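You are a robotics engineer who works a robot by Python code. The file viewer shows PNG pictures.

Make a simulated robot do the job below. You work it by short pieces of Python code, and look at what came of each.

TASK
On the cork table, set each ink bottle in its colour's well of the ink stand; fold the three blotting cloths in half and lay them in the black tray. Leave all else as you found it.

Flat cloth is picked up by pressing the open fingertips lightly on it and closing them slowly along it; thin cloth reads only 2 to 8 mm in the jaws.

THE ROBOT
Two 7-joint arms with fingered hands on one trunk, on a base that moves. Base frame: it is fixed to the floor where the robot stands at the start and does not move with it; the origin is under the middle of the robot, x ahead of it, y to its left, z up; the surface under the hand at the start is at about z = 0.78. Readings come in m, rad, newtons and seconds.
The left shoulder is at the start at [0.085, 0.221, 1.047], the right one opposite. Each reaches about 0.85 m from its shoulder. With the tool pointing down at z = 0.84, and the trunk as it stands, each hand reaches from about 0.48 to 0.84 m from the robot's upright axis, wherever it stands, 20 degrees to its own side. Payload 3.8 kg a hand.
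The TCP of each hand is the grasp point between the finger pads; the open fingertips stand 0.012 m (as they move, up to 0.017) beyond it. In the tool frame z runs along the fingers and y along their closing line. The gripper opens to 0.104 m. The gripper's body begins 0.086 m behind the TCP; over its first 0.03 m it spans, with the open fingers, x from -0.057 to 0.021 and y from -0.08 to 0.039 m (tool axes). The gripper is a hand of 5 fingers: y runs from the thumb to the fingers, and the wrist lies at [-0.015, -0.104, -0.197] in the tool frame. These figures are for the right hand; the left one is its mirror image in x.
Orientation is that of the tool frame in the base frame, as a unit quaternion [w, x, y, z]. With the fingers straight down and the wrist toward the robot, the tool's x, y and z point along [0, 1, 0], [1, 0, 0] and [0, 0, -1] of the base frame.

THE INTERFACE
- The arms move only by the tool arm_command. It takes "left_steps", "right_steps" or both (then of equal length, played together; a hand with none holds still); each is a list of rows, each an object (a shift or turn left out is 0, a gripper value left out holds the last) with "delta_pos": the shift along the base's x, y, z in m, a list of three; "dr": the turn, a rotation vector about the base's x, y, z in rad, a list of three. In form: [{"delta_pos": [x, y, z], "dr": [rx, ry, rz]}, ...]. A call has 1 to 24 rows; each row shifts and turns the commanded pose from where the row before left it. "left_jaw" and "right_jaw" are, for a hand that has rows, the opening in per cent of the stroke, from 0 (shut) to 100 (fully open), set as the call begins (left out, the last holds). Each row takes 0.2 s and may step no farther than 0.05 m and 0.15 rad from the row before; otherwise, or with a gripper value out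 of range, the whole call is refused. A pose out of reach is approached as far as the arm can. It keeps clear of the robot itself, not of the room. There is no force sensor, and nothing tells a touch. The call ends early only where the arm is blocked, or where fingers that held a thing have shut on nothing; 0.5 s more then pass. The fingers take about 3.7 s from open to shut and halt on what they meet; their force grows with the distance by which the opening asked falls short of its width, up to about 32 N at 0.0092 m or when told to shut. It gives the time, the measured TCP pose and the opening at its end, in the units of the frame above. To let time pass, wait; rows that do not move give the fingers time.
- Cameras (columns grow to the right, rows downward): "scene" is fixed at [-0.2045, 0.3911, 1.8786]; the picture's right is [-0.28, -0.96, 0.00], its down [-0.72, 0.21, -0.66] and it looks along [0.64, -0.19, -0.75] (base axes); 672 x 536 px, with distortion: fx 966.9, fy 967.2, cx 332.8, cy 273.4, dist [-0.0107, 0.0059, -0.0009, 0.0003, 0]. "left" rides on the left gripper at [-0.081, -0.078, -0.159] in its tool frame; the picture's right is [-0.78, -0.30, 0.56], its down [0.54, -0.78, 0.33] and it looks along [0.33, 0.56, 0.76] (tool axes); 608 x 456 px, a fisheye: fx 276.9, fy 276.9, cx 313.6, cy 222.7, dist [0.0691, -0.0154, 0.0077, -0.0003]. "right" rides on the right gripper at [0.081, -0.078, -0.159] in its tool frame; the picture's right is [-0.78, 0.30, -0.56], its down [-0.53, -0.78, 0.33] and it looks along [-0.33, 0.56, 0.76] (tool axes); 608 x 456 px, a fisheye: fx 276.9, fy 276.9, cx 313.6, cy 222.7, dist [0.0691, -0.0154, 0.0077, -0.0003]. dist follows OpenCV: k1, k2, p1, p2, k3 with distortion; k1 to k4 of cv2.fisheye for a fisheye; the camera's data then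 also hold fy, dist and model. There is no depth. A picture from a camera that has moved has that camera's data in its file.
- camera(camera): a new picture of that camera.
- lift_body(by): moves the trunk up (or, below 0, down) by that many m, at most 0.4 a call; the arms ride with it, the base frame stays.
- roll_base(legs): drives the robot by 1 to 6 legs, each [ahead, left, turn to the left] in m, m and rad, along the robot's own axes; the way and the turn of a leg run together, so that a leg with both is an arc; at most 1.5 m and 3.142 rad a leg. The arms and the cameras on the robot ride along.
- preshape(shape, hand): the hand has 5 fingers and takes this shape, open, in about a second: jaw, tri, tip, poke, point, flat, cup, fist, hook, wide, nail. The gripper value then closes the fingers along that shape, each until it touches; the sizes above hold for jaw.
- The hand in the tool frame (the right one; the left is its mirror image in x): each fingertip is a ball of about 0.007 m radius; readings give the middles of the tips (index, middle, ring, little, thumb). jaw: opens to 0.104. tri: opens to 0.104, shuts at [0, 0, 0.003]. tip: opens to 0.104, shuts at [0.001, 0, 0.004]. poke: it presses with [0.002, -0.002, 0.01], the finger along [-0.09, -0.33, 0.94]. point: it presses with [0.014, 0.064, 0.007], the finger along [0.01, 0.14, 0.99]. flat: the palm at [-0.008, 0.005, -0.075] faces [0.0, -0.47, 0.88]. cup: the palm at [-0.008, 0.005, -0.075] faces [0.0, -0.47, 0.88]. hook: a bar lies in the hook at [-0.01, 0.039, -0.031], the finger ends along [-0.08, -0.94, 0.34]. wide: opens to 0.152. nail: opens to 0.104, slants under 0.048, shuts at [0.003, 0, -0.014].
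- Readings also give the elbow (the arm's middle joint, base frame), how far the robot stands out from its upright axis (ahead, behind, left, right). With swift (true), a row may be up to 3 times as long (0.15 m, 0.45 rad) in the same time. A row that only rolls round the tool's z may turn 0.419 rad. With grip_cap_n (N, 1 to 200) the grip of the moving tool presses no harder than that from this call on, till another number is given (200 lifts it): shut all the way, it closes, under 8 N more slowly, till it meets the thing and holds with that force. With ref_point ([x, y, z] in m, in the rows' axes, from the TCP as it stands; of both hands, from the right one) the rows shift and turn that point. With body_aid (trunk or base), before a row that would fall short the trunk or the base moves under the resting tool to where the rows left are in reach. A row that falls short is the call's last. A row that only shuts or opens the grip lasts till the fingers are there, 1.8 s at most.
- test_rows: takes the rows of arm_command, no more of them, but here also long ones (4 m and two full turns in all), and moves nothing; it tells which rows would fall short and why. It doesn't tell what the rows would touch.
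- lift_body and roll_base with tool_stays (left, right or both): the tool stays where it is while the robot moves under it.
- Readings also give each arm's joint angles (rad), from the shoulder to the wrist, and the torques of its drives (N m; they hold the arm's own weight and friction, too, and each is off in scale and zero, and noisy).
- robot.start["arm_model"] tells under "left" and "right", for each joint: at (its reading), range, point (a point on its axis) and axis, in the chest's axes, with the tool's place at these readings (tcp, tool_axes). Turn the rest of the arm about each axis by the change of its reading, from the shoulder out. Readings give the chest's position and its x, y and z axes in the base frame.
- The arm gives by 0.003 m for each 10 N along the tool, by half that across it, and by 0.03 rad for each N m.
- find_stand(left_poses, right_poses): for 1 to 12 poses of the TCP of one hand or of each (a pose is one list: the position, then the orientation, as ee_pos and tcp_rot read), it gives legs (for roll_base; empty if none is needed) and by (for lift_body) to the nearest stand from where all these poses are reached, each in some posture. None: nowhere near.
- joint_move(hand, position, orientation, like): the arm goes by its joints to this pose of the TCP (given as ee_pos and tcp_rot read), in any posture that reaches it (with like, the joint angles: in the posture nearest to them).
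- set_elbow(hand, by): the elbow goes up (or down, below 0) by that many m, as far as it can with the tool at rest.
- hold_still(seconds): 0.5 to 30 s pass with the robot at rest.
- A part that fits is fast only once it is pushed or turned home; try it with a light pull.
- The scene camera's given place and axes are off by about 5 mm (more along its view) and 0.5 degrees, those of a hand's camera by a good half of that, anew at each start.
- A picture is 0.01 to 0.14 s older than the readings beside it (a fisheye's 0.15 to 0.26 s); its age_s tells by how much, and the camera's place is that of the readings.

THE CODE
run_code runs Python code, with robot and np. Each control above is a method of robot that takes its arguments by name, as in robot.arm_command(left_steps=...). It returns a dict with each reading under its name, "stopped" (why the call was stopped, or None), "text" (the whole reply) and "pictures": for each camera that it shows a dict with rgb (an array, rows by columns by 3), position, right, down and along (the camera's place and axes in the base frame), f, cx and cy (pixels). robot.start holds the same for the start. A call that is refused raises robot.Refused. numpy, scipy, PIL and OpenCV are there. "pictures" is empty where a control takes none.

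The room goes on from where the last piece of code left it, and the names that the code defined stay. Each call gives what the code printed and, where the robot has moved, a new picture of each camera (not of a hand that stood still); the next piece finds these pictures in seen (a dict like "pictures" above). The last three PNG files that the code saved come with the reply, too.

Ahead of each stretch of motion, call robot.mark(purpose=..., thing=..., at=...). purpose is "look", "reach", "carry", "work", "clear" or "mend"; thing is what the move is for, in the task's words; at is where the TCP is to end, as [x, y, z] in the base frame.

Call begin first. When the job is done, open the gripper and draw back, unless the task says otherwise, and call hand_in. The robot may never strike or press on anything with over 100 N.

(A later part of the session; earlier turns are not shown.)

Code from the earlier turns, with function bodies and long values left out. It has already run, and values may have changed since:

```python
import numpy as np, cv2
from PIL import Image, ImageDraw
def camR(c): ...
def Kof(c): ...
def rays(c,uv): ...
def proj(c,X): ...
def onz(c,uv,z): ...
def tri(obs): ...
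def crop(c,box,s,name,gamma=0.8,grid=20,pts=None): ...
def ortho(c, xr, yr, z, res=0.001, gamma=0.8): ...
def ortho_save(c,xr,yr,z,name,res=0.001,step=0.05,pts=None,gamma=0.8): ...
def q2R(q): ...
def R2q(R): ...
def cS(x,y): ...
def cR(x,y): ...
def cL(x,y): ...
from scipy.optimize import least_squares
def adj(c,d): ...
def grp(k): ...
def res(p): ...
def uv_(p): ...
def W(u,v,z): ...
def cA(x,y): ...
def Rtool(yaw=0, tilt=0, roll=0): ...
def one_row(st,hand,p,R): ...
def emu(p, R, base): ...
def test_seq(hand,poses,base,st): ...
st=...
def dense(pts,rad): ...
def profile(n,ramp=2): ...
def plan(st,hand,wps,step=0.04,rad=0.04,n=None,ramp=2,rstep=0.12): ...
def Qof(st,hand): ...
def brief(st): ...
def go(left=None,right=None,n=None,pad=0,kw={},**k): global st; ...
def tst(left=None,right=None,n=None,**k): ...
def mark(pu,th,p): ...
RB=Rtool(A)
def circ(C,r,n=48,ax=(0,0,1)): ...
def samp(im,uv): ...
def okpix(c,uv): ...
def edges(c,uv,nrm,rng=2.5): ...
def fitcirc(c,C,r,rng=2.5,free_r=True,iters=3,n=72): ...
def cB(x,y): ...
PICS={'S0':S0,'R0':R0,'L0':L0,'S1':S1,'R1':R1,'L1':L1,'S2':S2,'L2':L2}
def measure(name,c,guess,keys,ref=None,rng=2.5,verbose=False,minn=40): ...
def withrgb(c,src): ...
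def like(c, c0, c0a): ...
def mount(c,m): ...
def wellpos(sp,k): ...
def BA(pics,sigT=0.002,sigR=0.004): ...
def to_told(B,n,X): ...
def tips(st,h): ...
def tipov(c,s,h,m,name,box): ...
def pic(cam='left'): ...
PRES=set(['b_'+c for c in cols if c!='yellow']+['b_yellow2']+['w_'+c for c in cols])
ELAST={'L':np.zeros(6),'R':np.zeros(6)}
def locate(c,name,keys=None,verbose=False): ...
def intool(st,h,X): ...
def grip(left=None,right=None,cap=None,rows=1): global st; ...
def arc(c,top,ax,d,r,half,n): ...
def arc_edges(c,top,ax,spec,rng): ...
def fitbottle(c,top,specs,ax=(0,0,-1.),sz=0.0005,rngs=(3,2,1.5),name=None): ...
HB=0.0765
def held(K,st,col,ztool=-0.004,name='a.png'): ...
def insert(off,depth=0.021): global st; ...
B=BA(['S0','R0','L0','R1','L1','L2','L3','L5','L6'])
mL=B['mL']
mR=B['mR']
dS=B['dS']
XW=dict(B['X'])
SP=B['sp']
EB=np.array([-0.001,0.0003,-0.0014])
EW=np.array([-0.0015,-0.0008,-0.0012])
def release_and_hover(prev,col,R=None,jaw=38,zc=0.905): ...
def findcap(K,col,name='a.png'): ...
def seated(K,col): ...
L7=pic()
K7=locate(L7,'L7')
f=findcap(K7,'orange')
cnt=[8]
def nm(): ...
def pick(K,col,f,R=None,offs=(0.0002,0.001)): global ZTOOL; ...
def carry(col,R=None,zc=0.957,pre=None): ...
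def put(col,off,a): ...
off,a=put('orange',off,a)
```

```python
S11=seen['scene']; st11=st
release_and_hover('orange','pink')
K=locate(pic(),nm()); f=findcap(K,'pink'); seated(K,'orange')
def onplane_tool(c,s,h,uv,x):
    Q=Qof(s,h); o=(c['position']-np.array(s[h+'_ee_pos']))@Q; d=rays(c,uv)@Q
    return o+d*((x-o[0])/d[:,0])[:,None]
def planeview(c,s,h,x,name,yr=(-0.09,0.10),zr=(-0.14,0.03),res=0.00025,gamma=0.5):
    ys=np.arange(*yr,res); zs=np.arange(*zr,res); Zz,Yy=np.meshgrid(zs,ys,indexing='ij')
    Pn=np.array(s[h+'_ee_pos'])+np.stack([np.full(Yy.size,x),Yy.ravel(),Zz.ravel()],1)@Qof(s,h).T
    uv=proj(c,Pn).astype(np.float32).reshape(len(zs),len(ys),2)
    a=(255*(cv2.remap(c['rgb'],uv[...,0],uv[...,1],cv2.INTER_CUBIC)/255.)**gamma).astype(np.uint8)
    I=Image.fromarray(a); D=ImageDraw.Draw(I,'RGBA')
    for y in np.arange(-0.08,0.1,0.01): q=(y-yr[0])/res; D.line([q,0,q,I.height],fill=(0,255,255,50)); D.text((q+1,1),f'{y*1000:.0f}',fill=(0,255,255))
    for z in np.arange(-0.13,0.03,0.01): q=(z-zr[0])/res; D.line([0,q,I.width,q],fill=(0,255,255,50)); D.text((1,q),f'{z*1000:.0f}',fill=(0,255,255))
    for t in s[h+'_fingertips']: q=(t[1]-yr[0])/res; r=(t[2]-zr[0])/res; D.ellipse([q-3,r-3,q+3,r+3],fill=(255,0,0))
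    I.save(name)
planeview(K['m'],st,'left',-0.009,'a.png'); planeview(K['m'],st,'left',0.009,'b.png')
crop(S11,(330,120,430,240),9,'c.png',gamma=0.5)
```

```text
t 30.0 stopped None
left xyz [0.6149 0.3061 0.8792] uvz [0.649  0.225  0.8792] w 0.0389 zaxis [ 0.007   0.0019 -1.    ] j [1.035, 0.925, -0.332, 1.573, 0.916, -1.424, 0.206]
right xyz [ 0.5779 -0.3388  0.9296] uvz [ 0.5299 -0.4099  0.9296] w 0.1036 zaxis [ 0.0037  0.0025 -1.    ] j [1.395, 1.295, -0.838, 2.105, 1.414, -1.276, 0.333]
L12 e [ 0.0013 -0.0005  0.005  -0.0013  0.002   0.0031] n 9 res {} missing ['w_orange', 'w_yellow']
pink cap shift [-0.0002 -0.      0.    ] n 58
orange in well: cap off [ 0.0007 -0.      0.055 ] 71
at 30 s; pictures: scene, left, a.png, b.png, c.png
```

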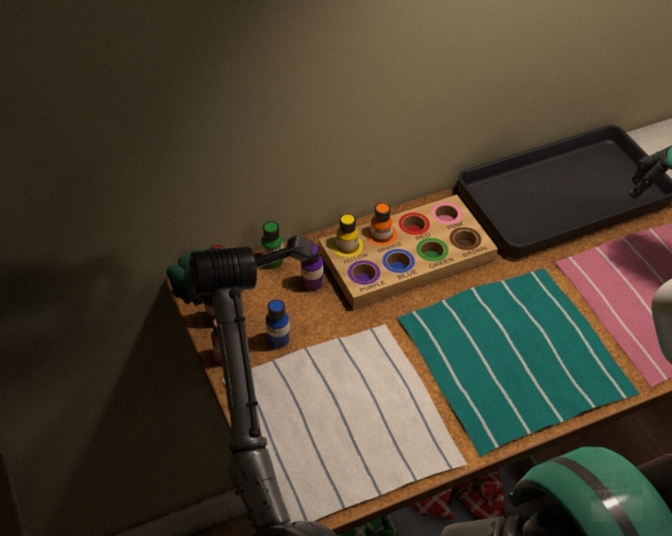

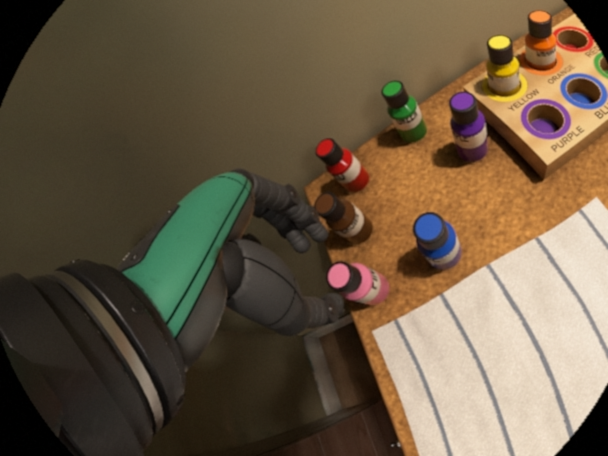

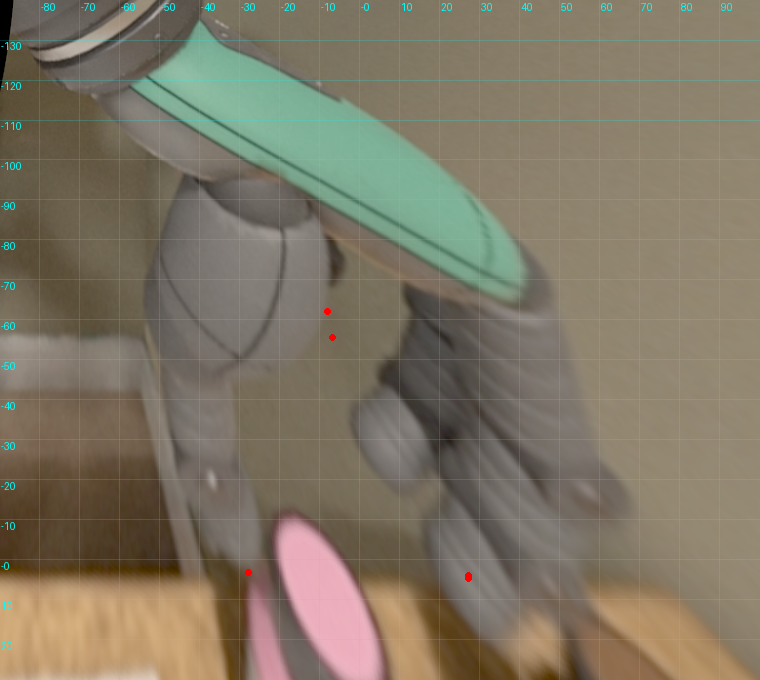

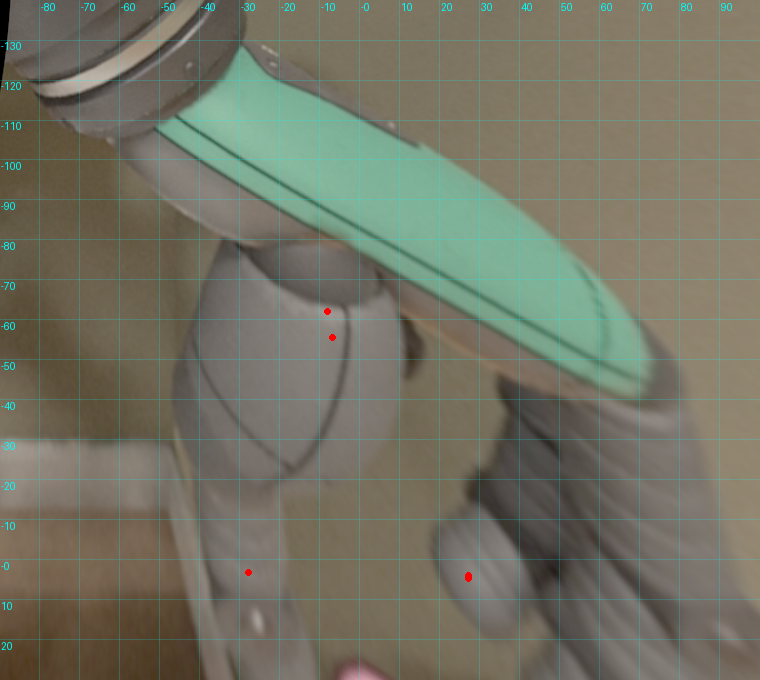

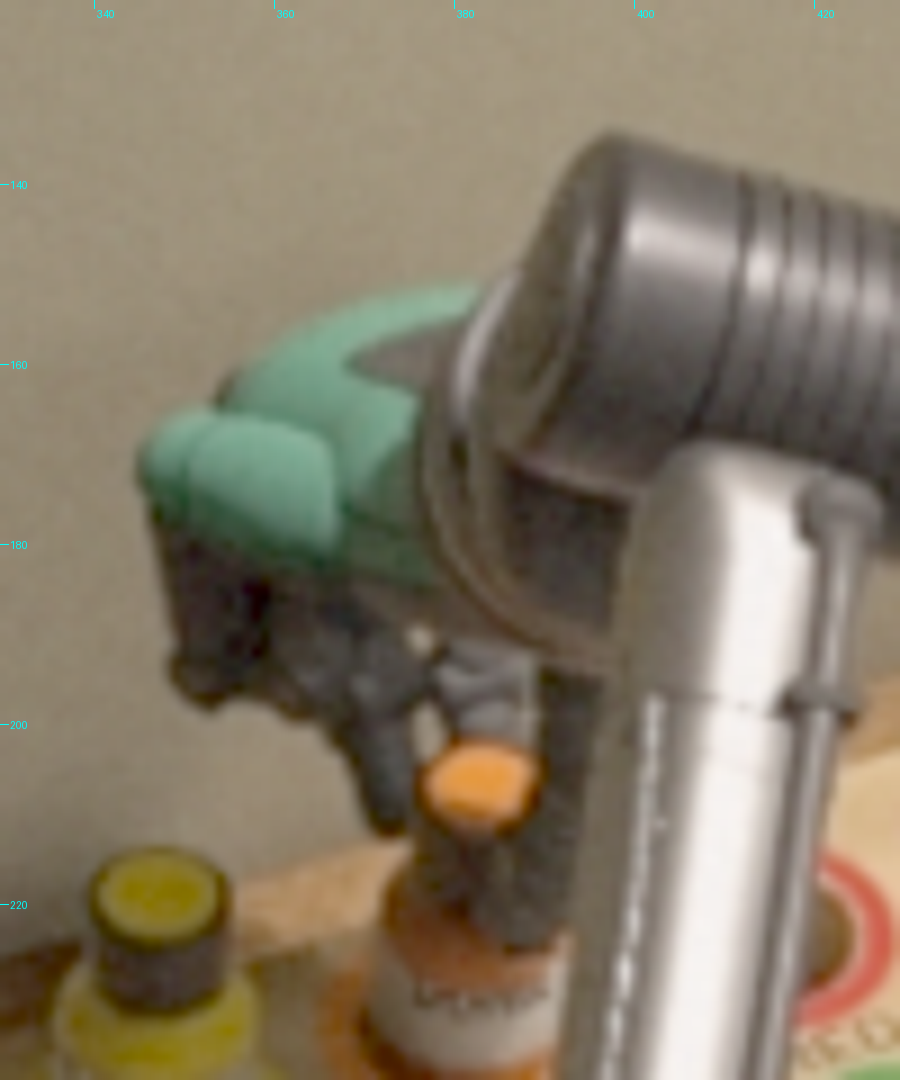

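```python
EW=np.array([-0.0010,-0.0022,-0.0015])
def pick(K,col,f,R=None,offs=(0.0002,0.001),zerr=None):
    global ZTOOL
    R=RB if R is None else R
    b=K['told'](f['C']); b[2]=0.5*(b[2]+XW['b_'+col][2]+EB[2])
    g=b+np.array([0,0,-0.0085])-R@np.array([offs[0],offs[1],0.004]); p=np.array(st['left_ee_pos'])
    assert np.linalg.norm(g[:2]-p[:2])<0.005 and f['n']>45
    go([(np.r_[g[:2],p[2]-0.008],R),(g,R)],step=0.012,rad=0.006)
    Kp=locate(pic(),nm()); ct=intool(st,'left',Kp['told'](XW['b_'+col])); print('cap in tool',ct); ZTOOL=ct[2]
    assert abs(ct[0])<0.004 and abs(ct[1])<0.004
    grip(left=0,cap=10); print('width',st['left_grip_width'],st['left_fingertips'])
    assert 0.012<st['left_grip_width']<0.024
    PRES.discard('b_'+col)
pick(K,'pink',f)
off,a=carry('pink')
```

```text
L13 e [ 0.0012 -0.0009  0.0018 -0.0014  0.0013  0.0029] n 8 res {} missing ['b_brown', 'w_orange']
cap in tool [ 0.0002  0.0007 -0.0061]
width 0.0133 [[-0.0099, 0.0147, 0.0045], [0.0087, 0.0134, 0.0038], [0.0249, -0.007, -0.0641], [0.0359, -0.0069, -0.0691], [0.001, -0.0175, 0.0029]]
t 38.0 stopped None
left xyz [ 0.7672 -0.0854  0.8827] uvz [ 0.75   -0.1827  0.8827] w 0.0118 zaxis [-0.0015  0.0013 -1.    ] j [1.642, -0.01, -0.993, 0.846, 0.604, -1.354, 0.705]
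right xyz [ 0.5779 -0.3388  0.9296] uvz [ 0.5299 -0.4099  0.9296] w 0.1036 zaxis [ 0.0037  0.0025 -1.    ] j [1.395, 1.295, -0.838, 2.105, 1.415, -1.276, 0.333]
L14 e [ 0.001   0.0023  0.003   0.0048 -0.0068  0.0043] n 7 res {'b_purple': 0.64, 'w_pink': 0.51} missing ['b_blue', 'b_brown', 'b_green', 'b_red', 'w_orange', 'w_yellow']
top in tool [-0.      0.0015 -0.0061] axis [-0.0265  0.0172 -0.9995] inl 0.82 foot in tool [ 0.0011 -0.0008  0.0704] 
foot-well [0.0003 0.0019 0.0097] top-well [0.0023 0.0006 0.0861]
at 38 s; pictures: scene, left, a.png
```

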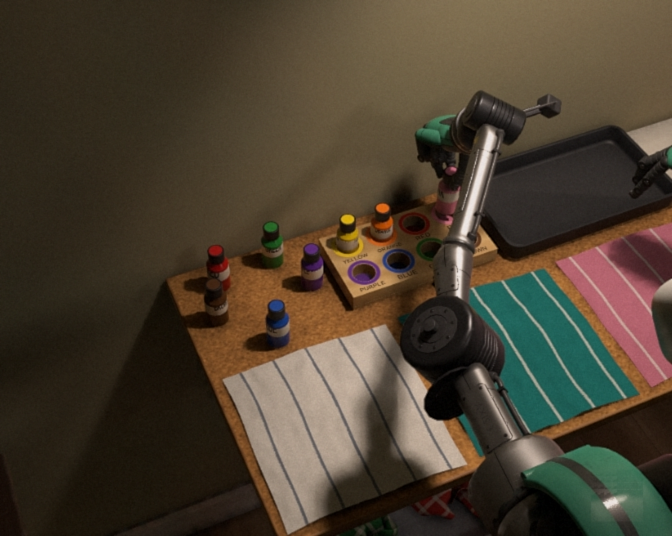

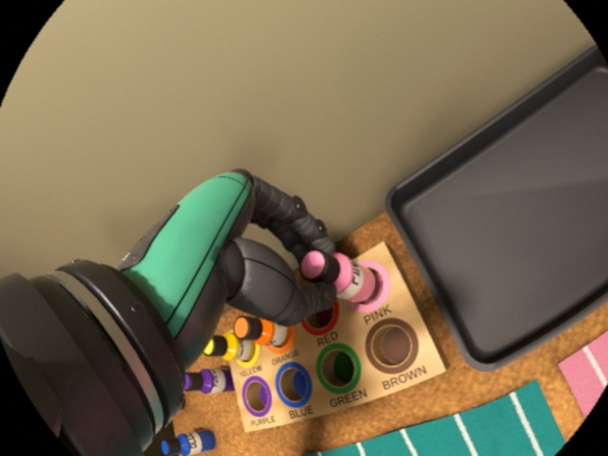

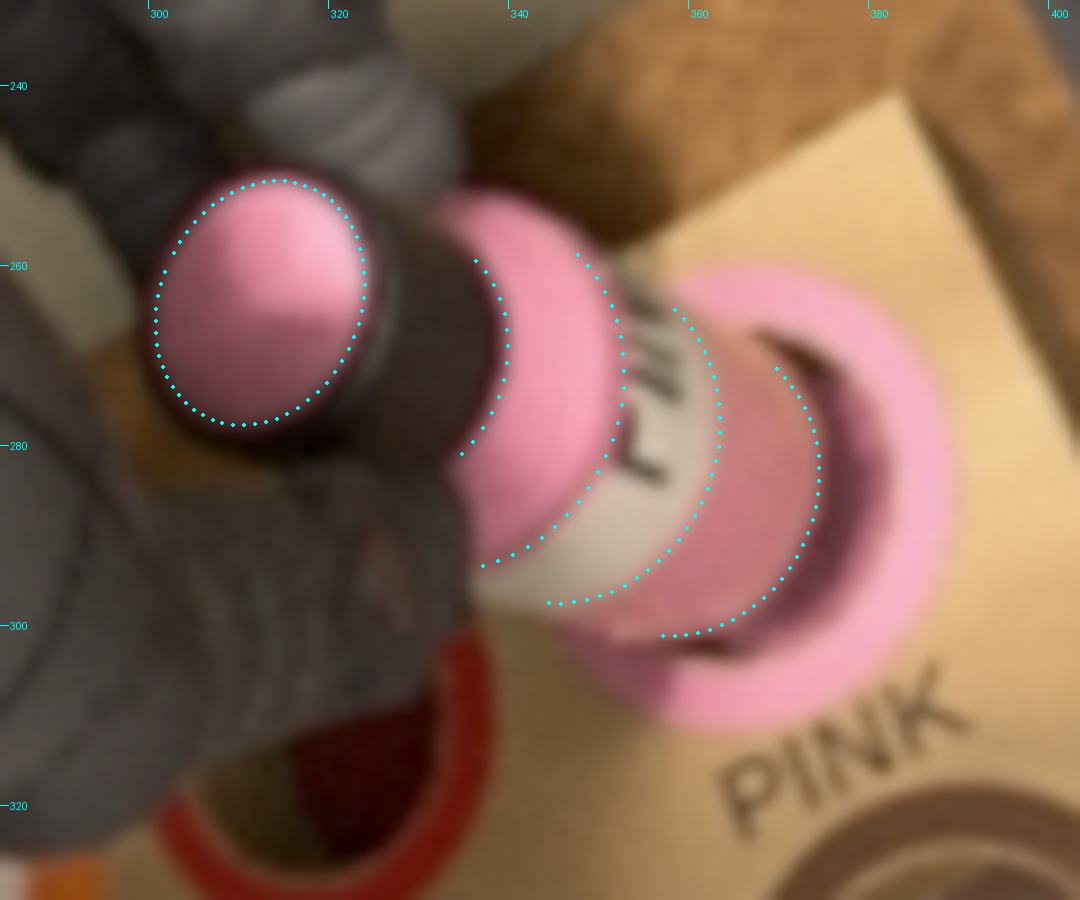

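```python
L14=PICS['L14']; cam14=adj(mount(L14,mL),ELAST['L'])
off,a=put('pink',off,a)
def is_in(off,a): return off[2]<-0.018 and np.hypot(*off[:2])<0.003 and np.hypot(*a[:2])<0.09
if is_in(off,a):
    release_and_hover('pink','brown')
    K=locate(pic(),nm()); f=findcap(K,'brown')
```

```text
L15 e [ 0.0015  0.0024  0.0055  0.0041 -0.0034  0.0048] n 5 res {} missing ['b_blue', 'b_brown', 'b_green', 'b_purple', 'b_red', 'w_orange', 'w_red', 'w_yellow']
top in tool [-0.001   0.0012 -0.0061] axis [-0.0065  0.0097 -0.9999] inl 0.75 foot in tool [-0.0006  0.0006  0.0704] 
foot-well [ 0.0014 -0.0013 -0.0195] top-well [ 0.0019 -0.0021  0.057 ]
t 39.5 stopped None
left xyz [ 0.7671 -0.087   0.8513] uvz [ 0.7497 -0.1843  0.8513] w 0.0118 zaxis [-0.0015  0.0013 -1.    ] j [1.588, -0.007, -1.007, 0.855, 0.576, -1.311, 0.724]
right xyz [ 0.5779 -0.3388  0.9296] uvz [ 0.5299 -0.4099  0.9296] w 0.1036 zaxis [ 0.0037  0.0025 -1.    ] j [1.395, 1.295, -0.838, 2.105, 1.415, -1.276, 0.333]
t 44.5 stopped None
left xyz [0.6843 0.3034 0.8793] uvz [0.7175 0.2135 0.8793] w 0.0392 zaxis [-0.0002  0.0028 -1.    ] j [1.388, 0.833, -0.707, 1.225, 0.974, -1.292, 0.169]
right xyz [ 0.5779 -0.3387  0.9296] uvz [ 0.5299 -0.4098  0.9296] w 0.1036 zaxis [ 0.0037  0.0025 -1.    ] j [1.395, 1.295, -0.838, 2.105, 1.415, -1.276, 0.333]
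L16 e [ 0.0008 -0.0002  0.0086  0.0004  0.0023  0.0061] n 6 res {} missing ['w_orange', 'w_yellow']
brown cap shift [-0.0002  0.      0.    ] n 56
at 45 s; pictures: scene, left, a.png
```

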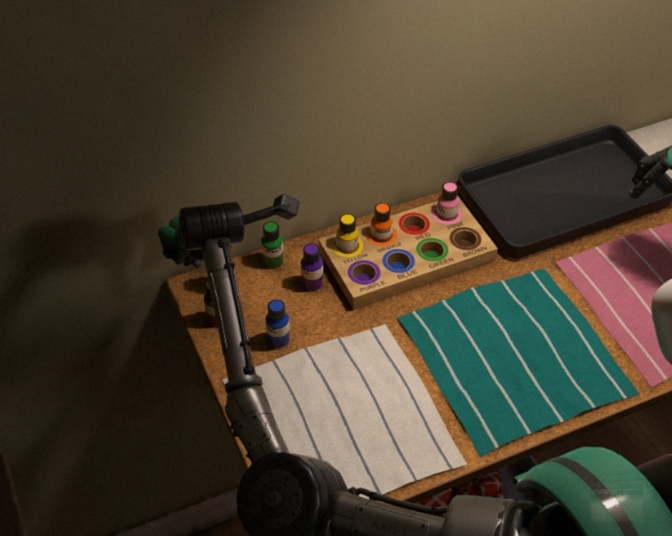

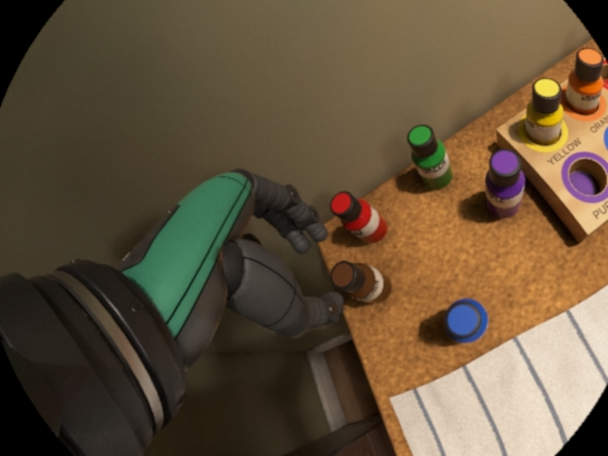

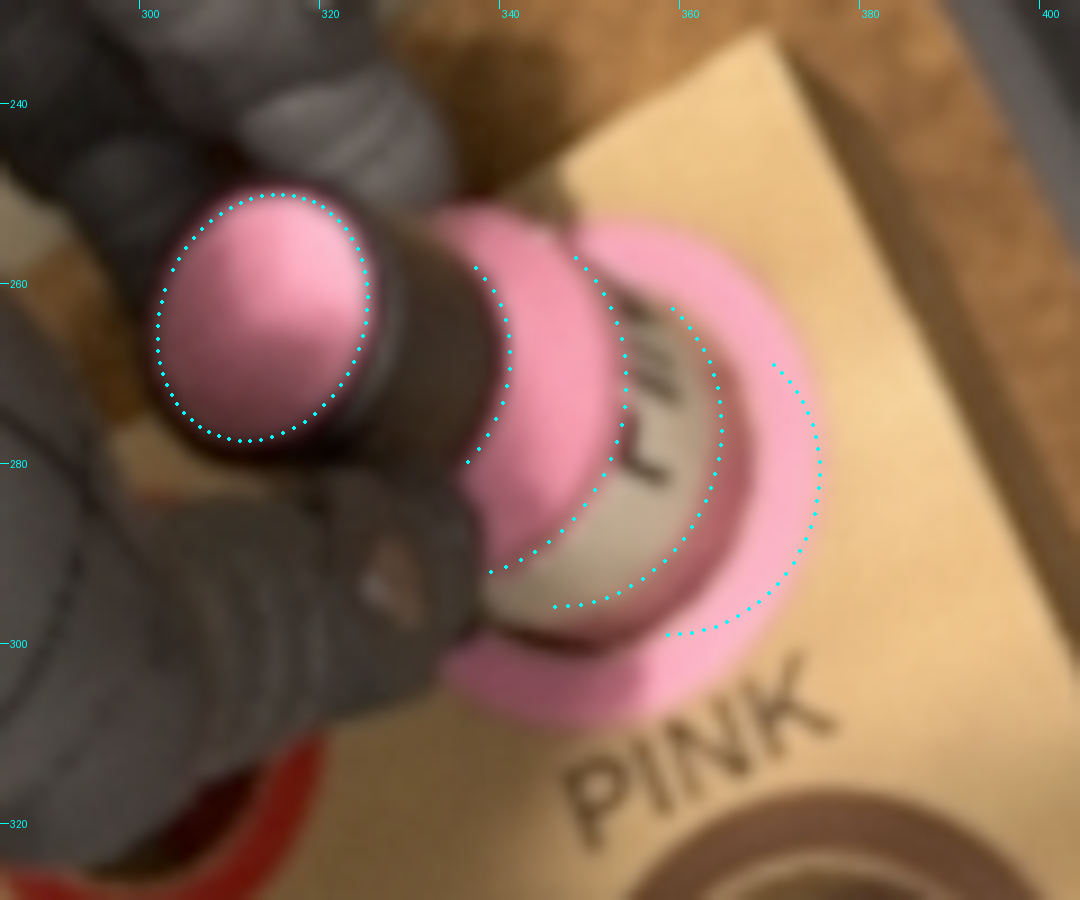

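```python
import time
c1=seen['left']; print(c1['age_s'],PICS['L16']['age_s'],c1['position'],PICS['L16']['position'])
K=locate(c1,nm(),verbose=True)
c2=pic(); K=locate(c2,nm(),verbose=True); print(c2['age_s'])
f=findcap(K,'brown')
for col in('yellow','orange'):
    ff=seated(K,col)
Sa=adj(seen['scene'],dS)
for col in('yellow','orange','pink'):
    ff=fitcirc(Sa,XW['w_'+col]+[0,0,0.0545],0.0095,rng=2,free_r=False); print(col,ff['C']-XW['w_'+col],ff['n'])
```

```text
0.223 0.223 [0.6174 0.2129 1.038 ] [0.6174 0.2129 1.038 ]
L17 e [ 0.0009 -0.0002  0.0086  0.0005  0.0027  0.0061] n 6 res {'b_blue': 0.13, 'b_brown': 0.31, 'b_green': 0.06, 'b_purple': 0.11, 'b_red': 0.13, 'w_purple': 0.13} missing ['w_orange', 'w_yellow']
L18 e [ 0.0008 -0.0002  0.0086  0.0003  0.0023  0.0061] n 6 res {'b_blue': 0.13, 'b_brown': 0.3, 'b_green': 0.06, 'b_purple': 0.1, 'b_red': 0.13, 'w_purple': 0.13} missing ['w_orange', 'w_yellow']
0.223
brown cap shift [-0.0002  0.      0.    ] n 53
yellow in well: cap off [ 0.0008 -0.0002  0.055 ] 71
orange in well: cap off [ 0.001 -0.     0.055] 52
yellow [ 0.0009 -0.0001  0.0545] 62
orange [ 0.0012 -0.0007  0.0545] 68
pink [ 0.0008 -0.001   0.0545] 57
at 45 s; pictures: none, as the robot has not moved
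```

```python
def pick(K,col,f,R=None,offs=(0.0002,0.001)):
    global ZTOOL
    R=RB if R is None else R
    b=K['told'](f['C']); b[2]=XW['b_'+col][2]+EB[2]
    g=b+np.array([0,0,-0.0085])-R@np.array([offs[0],offs[1],0.004]); p=np.array(st['left_ee_pos'])
    assert np.linalg.norm(g[:2]-p[:2])<0.005 and f['n']>45
    go([(np.r_[g[:2],p[2]-0.008],R),(g,R)],step=0.012,rad=0.006,pad=1)
    Kp=locate(pic(),nm()); ct=intool(st,'left',Kp['told'](XW['b_'+col])); print('cap in tool',ct); ZTOOL=ct[2]
    assert abs(ct[0])<0.005 and abs(ct[1])<0.005
    grip(left=0,cap=10); print('width',st['left_grip_width'],st['left_fingertips'])
    assert 0.009<st['left_grip_width']<0.024
    Kp=locate(pic(),nm(),keys=sorted(PRES-{'b_'+col})); print('cap z after closing',intool(st,'left',Kp['told'](XW['b_'+col])))
    PRES.discard('b_'+col)
def carry(col,R=None,zc=0.957):
    R=RB if R is None else R
    p=np.array(st['left_ee_pos']); w=XW['w_'+col]+EW; h=np.r_[w[:2],w[2]+HB+ZTOOL+0.008]
    mark('carry',col+' ink bottle',h-[0,0,0.03])
    go([(np.r_[p[:2],zc],None),(np.r_[w[:2],zc],R),(h,R)],step=0.038,rad=[0.035,0.035],pad=2); brief(st)
    K=locate(pic(),nm()); t,a,foot=held(K,st,col,ZTOOL); return foot-XW['w_'+col],a
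def release_and_hover(prev,col,R=None,jaw=38,zc=0.905):
    R=RB if R is None else R
    p=np.array(st['left_ee_pos']); b=XW['b_'+col]+EB
    mark('clear',prev+' ink bottle',p+[0,0,0.04]); grip(left=jaw)
    mark('reach',col+' ink bottle',b-[0,0,0.005])
    go([(np.r_[p[:2],zc],None),(np.r_[b[:2],zc],R),(np.r_[b[:2],b[2]+0.028],R)],step=0.038,rad=[0.03,0.025],pad=2); brief(st)
EW=np.array([-0.0012,-0.0035,-0.002])
pick(K,'brown',f)
off,a=carry('brown')
```

```text
L19 e [0.0009 0.001  0.0034 0.0029 0.0019 0.0062] n 7 res {'w_yellow': 0.75} missing ['w_orange']
cap in tool [-0.001   0.0009 -0.003 ]
width 0.0159 [[-0.0091, 0.0129, 0.0043], [0.009, 0.0126, 0.0039], [0.0254, -0.007, -0.0587], [0.0357, -0.007, -0.0646], [0.0017, -0.0186, 0.0028]]
L20 e [ 0.0005  0.0011  0.001   0.0013 -0.0004  0.0057] n 6 res {'w_yellow': 0.55} missing ['w_orange']
cap z after closing [-0.0008  0.0008 -0.0045]
t 51.4 stopped None
left xyz [ 0.7067 -0.0941  0.8856] uvz [ 0.6889 -0.1836  0.8856] w 0.0148 zaxis [ 0.0043 -0.0012 -1.    ] j [1.543, 0.152, -1.025, 1.278, 0.604, -1.529, 0.873]
right xyz [ 0.5779 -0.3388  0.9297] uvz [ 0.5299 -0.4099  0.9297] w 0.1036 zaxis [ 0.0037  0.0025 -1.    ] j [1.393, 1.295, -0.84, 2.103, 1.414, -1.274, 0.333]
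L21 e [ 0.0014  0.002   0.0012  0.0021 -0.0017  0.0019] n 3 res {} missing ['b_blue', 'b_green', 'b_purple', 'b_red', 'w_green', 'w_orange', 'w_pink', 'w_red', 'w_yellow']
top in tool [-0.0006  0.0009 -0.003 ] axis [-0.0273  0.0243 -0.9993] inl 0.84 foot in tool [ 0.0015 -0.0014  0.0734] 
foot-well [-0.0015 -0.      0.0072] top-well [ 0.0006 -0.0019  0.0836]
at 51 s; pictures: scene, left, a.png
```

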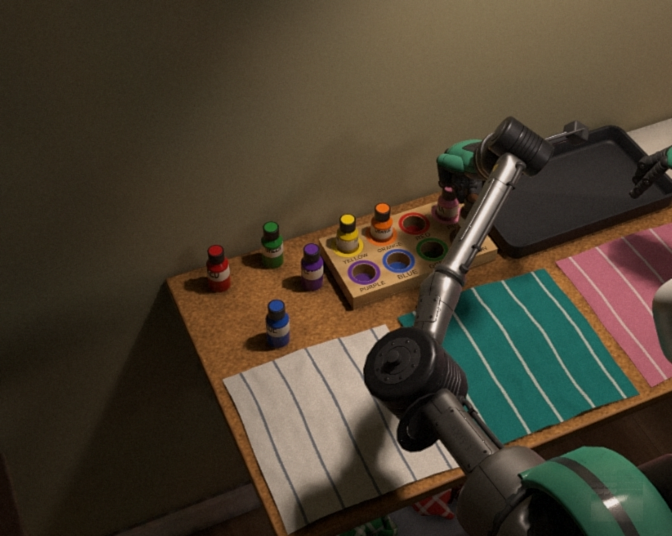

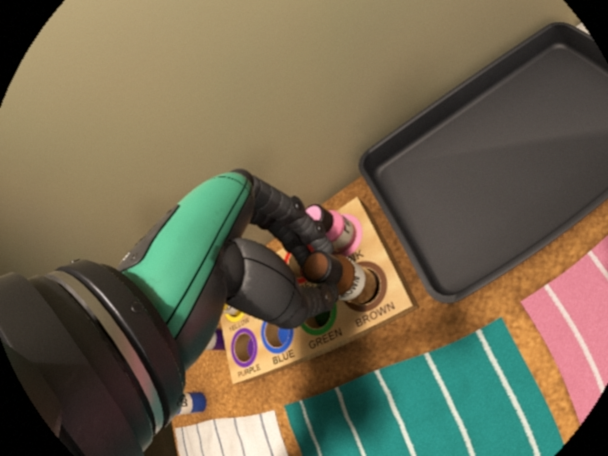

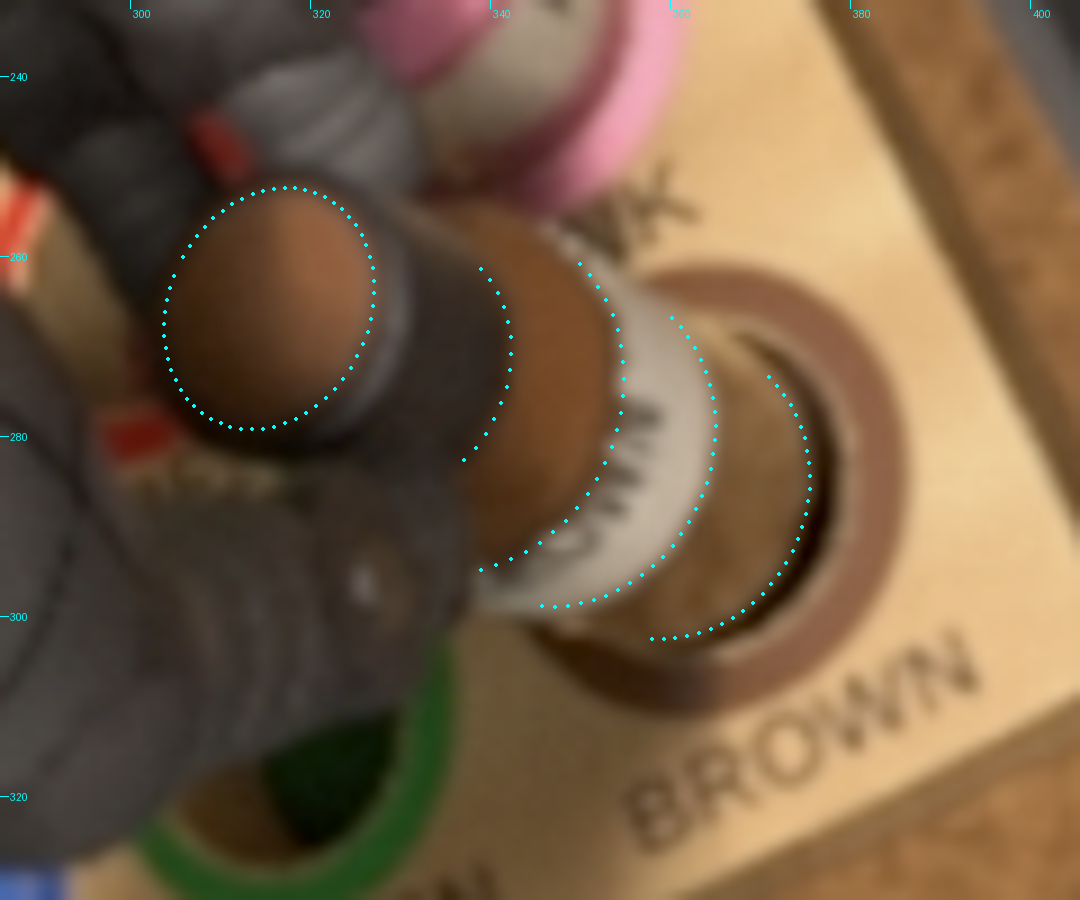

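```python
ZTOOL=-0.0045
K=locate(pic(),nm(),verbose=True); t,a,foot=held(K,st,'brown',ZTOOL); off=foot-XW['w_brown']
def put(col,off,a):
    o=off-np.r_[a[:2],0]*0.008
    insert(o,depth=0.0225)
    K=locate(pic(),nm()); t,a,foot=held(K,st,col,ZTOOL); brief(st)
    return foot-XW['w_'+col],a
def is_in(off,a): return off[2]<-0.017 and np.hypot(*off[:2])<0.0035 and np.hypot(*a[:2])<0.09
off,a=put('brown',off,a)
if is_in(off,a):
    release_and_hover('brown','blue')
    K=locate(pic(),nm()); f=findcap(K,'blue')
```

```text
L22 e [ 0.0014  0.002   0.0012  0.0021 -0.0017  0.002 ] n 3 res {'w_blue': 0.09, 'w_brown': 0.08, 'w_purple': 0.01} missing ['b_blue', 'b_green', 'b_purple', 'b_red', 'w_green', 'w_orange', 'w_pink', 'w_red', 'w_yellow']
top in tool [-0.0012  0.     -0.0045] axis [-0.0214  0.0274 -0.9994] inl 0.79 foot in tool [ 0.001  -0.0018  0.0719] 
foot-well [-0.0018 -0.0005  0.0087] top-well [-0.0002 -0.0026  0.0851]
L23 e [ 0.0016  0.002   0.0013  0.0023 -0.0017  0.0017] n 3 res {} missing ['b_blue', 'b_green', 'b_purple', 'b_red', 'w_green', 'w_orange', 'w_pink', 'w_red', 'w_yellow']
top in tool [-0.001   0.0003 -0.0045] axis [-0.0331  0.0329 -0.9989] inl 0.82 foot in tool [ 0.0018 -0.0024  0.0719] 
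foot-well [-0.0002  0.0008 -0.021 ] top-well [ 0.0024 -0.0017  0.0554]
t 53.1 stopped None
left xyz [ 0.7088 -0.0935  0.8558] uvz [ 0.691  -0.1833  0.8558] w 0.0148 zaxis [ 0.0043 -0.0011 -1.    ] j [1.494, 0.157, -1.044, 1.272, 0.572, -1.48, 0.883]
right xyz [ 0.5776 -0.3387  0.9299] uvz [ 0.5296 -0.4097  0.9299] w 0.1036 zaxis [ 0.0037  0.0025 -1.    ] j [1.393, 1.295, -0.84, 2.103, 1.414, -1.274, 0.333]
t 57.9 stopped None
left xyz [0.6213 0.2283 0.8799] uvz [0.6454 0.1471 0.8799] w 0.0403 zaxis [-0.003   0.0026 -1.    ] j [1.234, 0.99, -0.689, 1.7, 0.97, -1.382, 0.483]
right xyz [ 0.5778 -0.3387  0.9298] uvz [ 0.5298 -0.4097  0.9298] w 0.1036 zaxis [ 0.0037  0.0025 -1.    ] j [1.396, 1.295, -0.836, 2.105, 1.415, -1.278, 0.333]
L24 e [ 0.0009  0.0015 -0.0001 -0.0034  0.0022  0.0036] n 9 res {} missing ['b_red', 'w_brown', 'w_pink']
blue cap shift [-0. -0.  0.] n 72
at 58 s; pictures: scene, left, a.png
```

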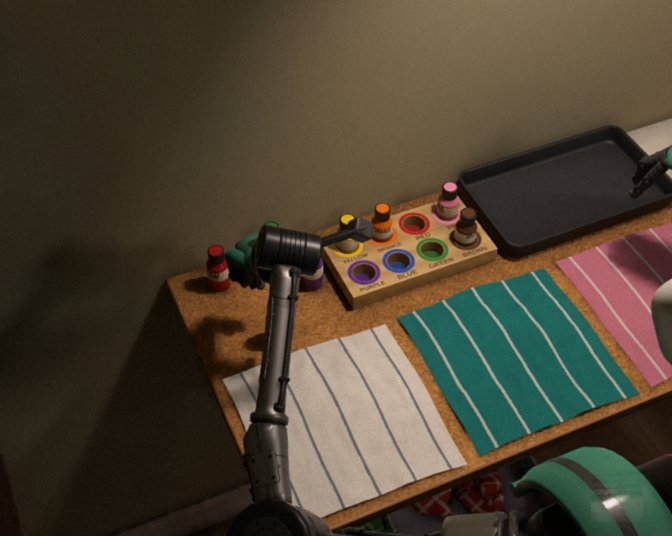

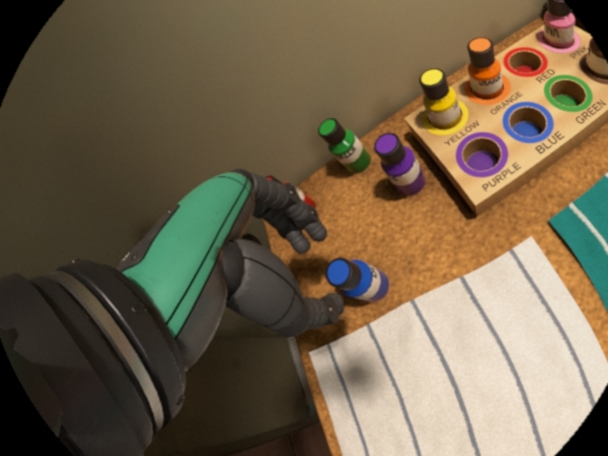

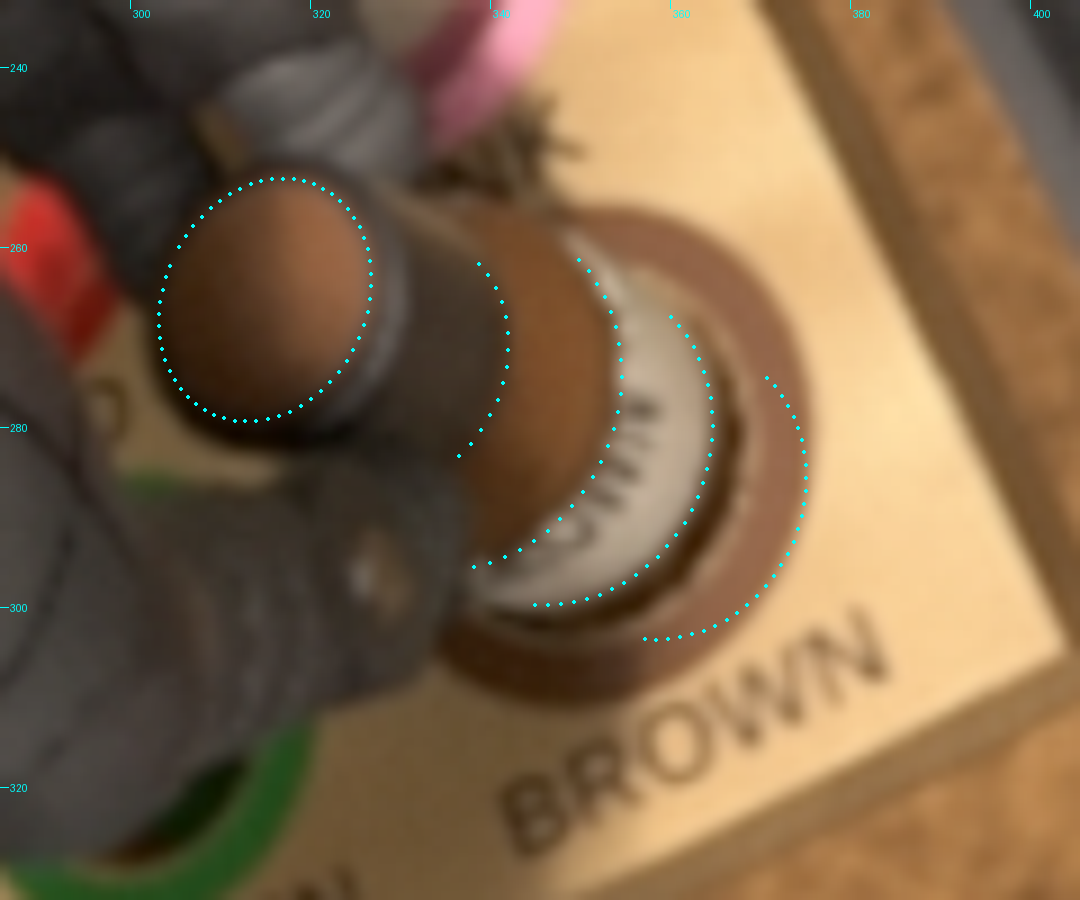

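```python
su=np.array([np.cos(SP[3]),np.sin(SP[3]),0]); sv=np.array([-np.sin(SP[3]),np.cos(SP[3]),0]); sc=np.array(SP[:3])
def seg(a,b,n): t=np.linspace(0.04,0.96,n)[:,None]; return a*(1-t)+b*t
def rect(e): # front, back, left, right offsets
    P_=lambda u,v: sc+u*su+v*sv
    return [seg(P_(e[0],e[2]),P_(e[0],e[3]),60),seg(P_(e[1],e[2]),P_(e[1],e[3]),60),seg(P_(e[0],e[2]),P_(e[1],e[2]),36),seg(P_(e[0],e[3]),P_(e[1],e[3]),36)]
def curve_edges(c,Pn,rng):
    uv=proj(c,Pn); tg=np.gradient(uv,axis=0); nr=np.stack([tg[:,1],-tg[:,0]],1); nr/=np.linalg.norm(nr,axis=1)[:,None]
    e,ok,g=edges(c,uv,nr,rng); return e,nr,ok
er=np.array([-0.068,0.061,0.120,-0.120])
for rng in(3,2,1.5):
    E=[(B['cams'][n],[curve_edges(B['cams'][n],Pn,rng) for Pn in rect(er)]) for n in('L2','L3','L5','L6')]
    s=least_squares(lambda p:np.concatenate([((proj(c,Pn)-e)*nr).sum(1)[ok] for c,Es in E for Pn,(e,nr,ok) in zip(rect(p),Es)]),er,x_scale=.001,loss='cauchy',f_scale=.4); er=s.x
print(er,(np.abs(s.fun)<.4).mean())
CAPS={}
def regcap(K,col):
    ff=fitcirc(K['g'],XW['w_'+col]+[0.0007,-0.0003,0.0545],0.0095,rng=3,free_r=False); print('seated',col,ff['C']-XW['w_'+col],ff['n'])
    if ff['n']>50: CAPS[col]=ff['C']
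for col in('yellow','orange'): regcap(K,col)
Sa=adj(seen['scene'],dS)
for col in('pink','brown'): regcap({'g':Sa},col)
def locate(c,name,keys=None,verbose=False):
    h=name[0]; m=mount(c,mL if h=='L' else mR); e=ELAST[h].copy(); keys=sorted(PRES) if keys is None else keys
    cur={k:circ(XW[k],0.0095 if k[0]=='b' else 0.024,36 if k[0]=='b' else 72) for k in keys}
    cur.update({'c_'+k:circ(v,0.0095,30) for k,v in CAPS.items()}); cur.update({f'e{i}':Pn for i,Pn in enumerate(rect(er))})
    for rng,fs in((4,1.2),(3,.8),(2,.5),(1.5,.35),(1.5,.35)):
        g=adj(m,e); Es=[curve_edges(g,Pn,rng) for Pn in cur.values()]
        ok=np.concatenate([x[2] for x in Es]); Xo=np.vstack(list(cur.values()))[ok]; Uo=np.vstack([x[0] for x in Es])[ok]; No=np.vstack([x[1] for x in Es])[ok]
        def res(e):
            r=((proj(adj(m,e),Xo)-Uo)*No).sum(1)/fs
            return np.r_[np.sign(r)*np.sqrt(np.log1p(r*r)),e[:3]/0.002,e[3:]/0.003]
        e=least_squares(res,e,x_scale=0.001).x
    g=adj(m,e); r=np.abs(((proj(g,Xo)-Uo)*No).sum(1)); lab=np.concatenate([[k]*len(v) for k,v in cur.items()])[ok]
    ELAST[h]=e; PICS[name]=c
    print(name,'e',e,'inliers',int((r<.5).sum()),'of',len(r),{k:int(((lab==k)&(r<.5)).sum()) for k in cur if ((lab==k)&(r<.5)).sum()>8})
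    told=lambda X: m['position']+((np.array(X)-g['position'])@camR(g))@camR(m).T
    world=lambda X: g['position']+((np.array(X)-m['position'])@camR(m))@camR(g).T
    return dict(g=g,m=m,told=told,world=world,e=e)
for n in('L21','L20','L24'): K=locate(PICS[n],n)
```

```text
[-0.0683  0.06    0.1202 -0.1203] 0.9592198581560284
seated yellow [ 0.0013 -0.0003  0.0545] 69
seated orange [ 0.0014 -0.0007  0.0545] 71
seated pink [ 0.0011 -0.0011  0.0545] 54
seated brown [ 0.0013 -0.0003  0.0545] 26
L21 e [ 0.0026  0.0007 -0.0001  0.0075  0.0013  0.0035] inliers 426 of 520 {'w_blue': 46, 'w_brown': 49, 'w_green': 33, 'w_pink': 30, 'w_purple': 72, 'w_red': 14, 'w_yellow': 25, 'c_pink': 16, 'e0': 53, 'e1': 10, 'e2': 25, 'e3': 36}
L20 e [ 0.0005  0.0015  0.0009 -0.0009 -0.001   0.0055] inliers 285 of 335 {'b_blue': 29, 'b_green': 36, 'b_purple': 31, 'b_red': 36, 'w_orange': 15, 'w_purple': 39, 'w_yellow': 33, 'c_yellow': 22, 'e1': 12, 'e2': 32}
L24 e [ 0.0011  0.0014 -0.0002 -0.0035  0.0024  0.0035] inliers 714 of 778 {'b_blue': 35, 'b_green': 36, 'b_purple': 36, 'w_blue': 72, 'w_brown': 25, 'w_green': 72, 'w_orange': 40, 'w_pink': 37, 'w_purple': 72, 'w_red': 72, 'w_yellow': 34, 'c_yellow': 30, 'c_orange': 30, 'e0': 40, 'e1': 37, 'e2': 36}
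at 58 s; pictures: none, as the robot has not moved
```

```python
def regcap(K,col):
    ff=fitcirc(K['g'],XW['w_'+col]+[0.0003,-0.0002,0.056],0.0095,rng=3,free_r=False)
    if ff is None: print('seated',col,'not seen'); return
    print('seated',col,ff['C']-XW['w_'+col],ff['n'])
    if ff['n']>45: CAPS[col]=ff['C']
for col in('yellow','orange'): regcap(K,col)
regcap({'g':Sa},'pink')
def pick(K,col,f,R=None,offs=(0.0002,0.001)):
    global ZTOOL
    R=RB if R is None else R
    b=K['told'](f['C']); b[2]=0.5*(b[2]+XW['b_'+col][2]-0.0008)
    g=b+np.array([0,0,-0.009])-R@np.array([offs[0],offs[1],0.004]); p=np.array(st['left_ee_pos'])
    assert np.linalg.norm(g[:2]-p[:2])<0.005 and f['n']>45
    go([(np.r_[g[:2],p[2]-0.008],R),(g,R)],step=0.012,rad=0.006)
    Kp=locate(pic(),nm()); ct=intool(st,'left',Kp['told'](XW['b_'+col])); print('cap in tool',ct)
    assert abs(ct[0])<0.005 and abs(ct[1])<0.005
    grip(left=0,cap=10); print('width',st['left_grip_width'],st['left_fingertips'])
    assert 0.009<st['left_grip_width']<0.024
    PRES.discard('b_'+col)
    Kp=locate(pic(),nm()); ct=intool(st,'left',Kp['told'](XW['b_'+col])); print('cap after closing',ct); ZTOOL=ct[2]
def put(col,off,a):
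    o=off-np.r_[a[:2],0]*0.008
    insert(o,depth=0.0215)
    K=locate(pic(),nm()); t,a,foot=held(K,st,col,ZTOOL); brief(st)
    return foot-XW['w_'+col],a
EW=np.array([-0.0003,-0.0025,-0.0008])
f=findcap(K,'blue'); pick(K,'blue',f)
off,a=carry('blue')
```

```text
seated yellow [-0.0004  0.0001  0.056 ] 72
seated orange [-0.0003  0.0003  0.056 ] 72
seated pink [-0.0003 -0.0004  0.056 ] 59
blue cap shift [ 0.0001 -0.0001  0.    ] n 72
L25 e [ 0.0014  0.0019 -0.0003 -0.0029  0.0014  0.0039] inliers 664 of 750 {'b_blue': 33, 'b_green': 36, 'b_purple': 36, 'b_red': 12, 'w_blue': 72, 'w_brown': 12, 'w_green': 72, 'w_orange': 26, 'w_pink': 15, 'w_purple': 72, 'w_red': 72, 'w_yellow': 37, 'c_yellow': 28, 'c_orange': 30, 'e0': 37, 'e1': 38, 'e2': 36}
cap in tool [-0.0004  0.0002 -0.0059]
width 0.0163 [[-0.0087, 0.0144, 0.004], [0.0096, 0.0145, 0.0041], [0.0248, -0.0068, -0.06], [0.036, -0.0082, -0.065], [-0.0001, -0.0182, 0.0033]]
L26 e [ 0.0013  0.0012 -0.0006 -0.0028  0.0021  0.0037] inliers 636 of 712 {'b_green': 36, 'b_purple': 35, 'w_blue': 72, 'w_brown': 16, 'w_green': 72, 'w_orange': 29, 'w_pink': 17, 'w_purple': 72, 'w_red': 72, 'w_yellow': 37, 'c_yellow': 30, 'c_orange': 30, 'e0': 37, 'e1': 37, 'e2': 36}
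cap after closing [ 0.0003  0.0006 -0.0059]
t 64.4 stopped None
left xyz [0.6932 0.0197 0.884 ] uvz [ 0.69  -0.069  0.884] w 0.017 zaxis [-0.0055 -0.0032 -1.    ] j [1.478, 0.449, -0.953, 1.475, 0.709, -1.515, 0.77]
right xyz [ 0.5779 -0.3387  0.9297] uvz [ 0.5299 -0.4098  0.9297] w 0.1036 zaxis [ 0.0037  0.0025 -1.    ] j [1.396, 1.295, -0.836, 2.105, 1.415, -1.276, 0.333]
L27 e [ 0.0016  0.0019  0.0001 -0.0001  0.002   0.0009] inliers 492 of 629 {'b_purple': 11, 'w_blue': 51, 'w_brown': 42, 'w_green': 72, 'w_orange': 17, 'w_pink': 34, 'w_purple': 30, 'w_red': 72, 'w_yellow': 11, 'c_pink': 14, 'e0': 56, 'e1': 30, 'e3': 35}
top in tool [-0.0002  0.0012 -0.0059] axis [-0.0255  0.0099 -0.9996] inl 0.92 foot in tool [ 0.001  -0.      0.0705] 
foot-well [-0.0001 -0.0005  0.0069] top-well [ 0.0019 -0.0012  0.0833]
at 64 s; pictures: scene, left, a.png
```

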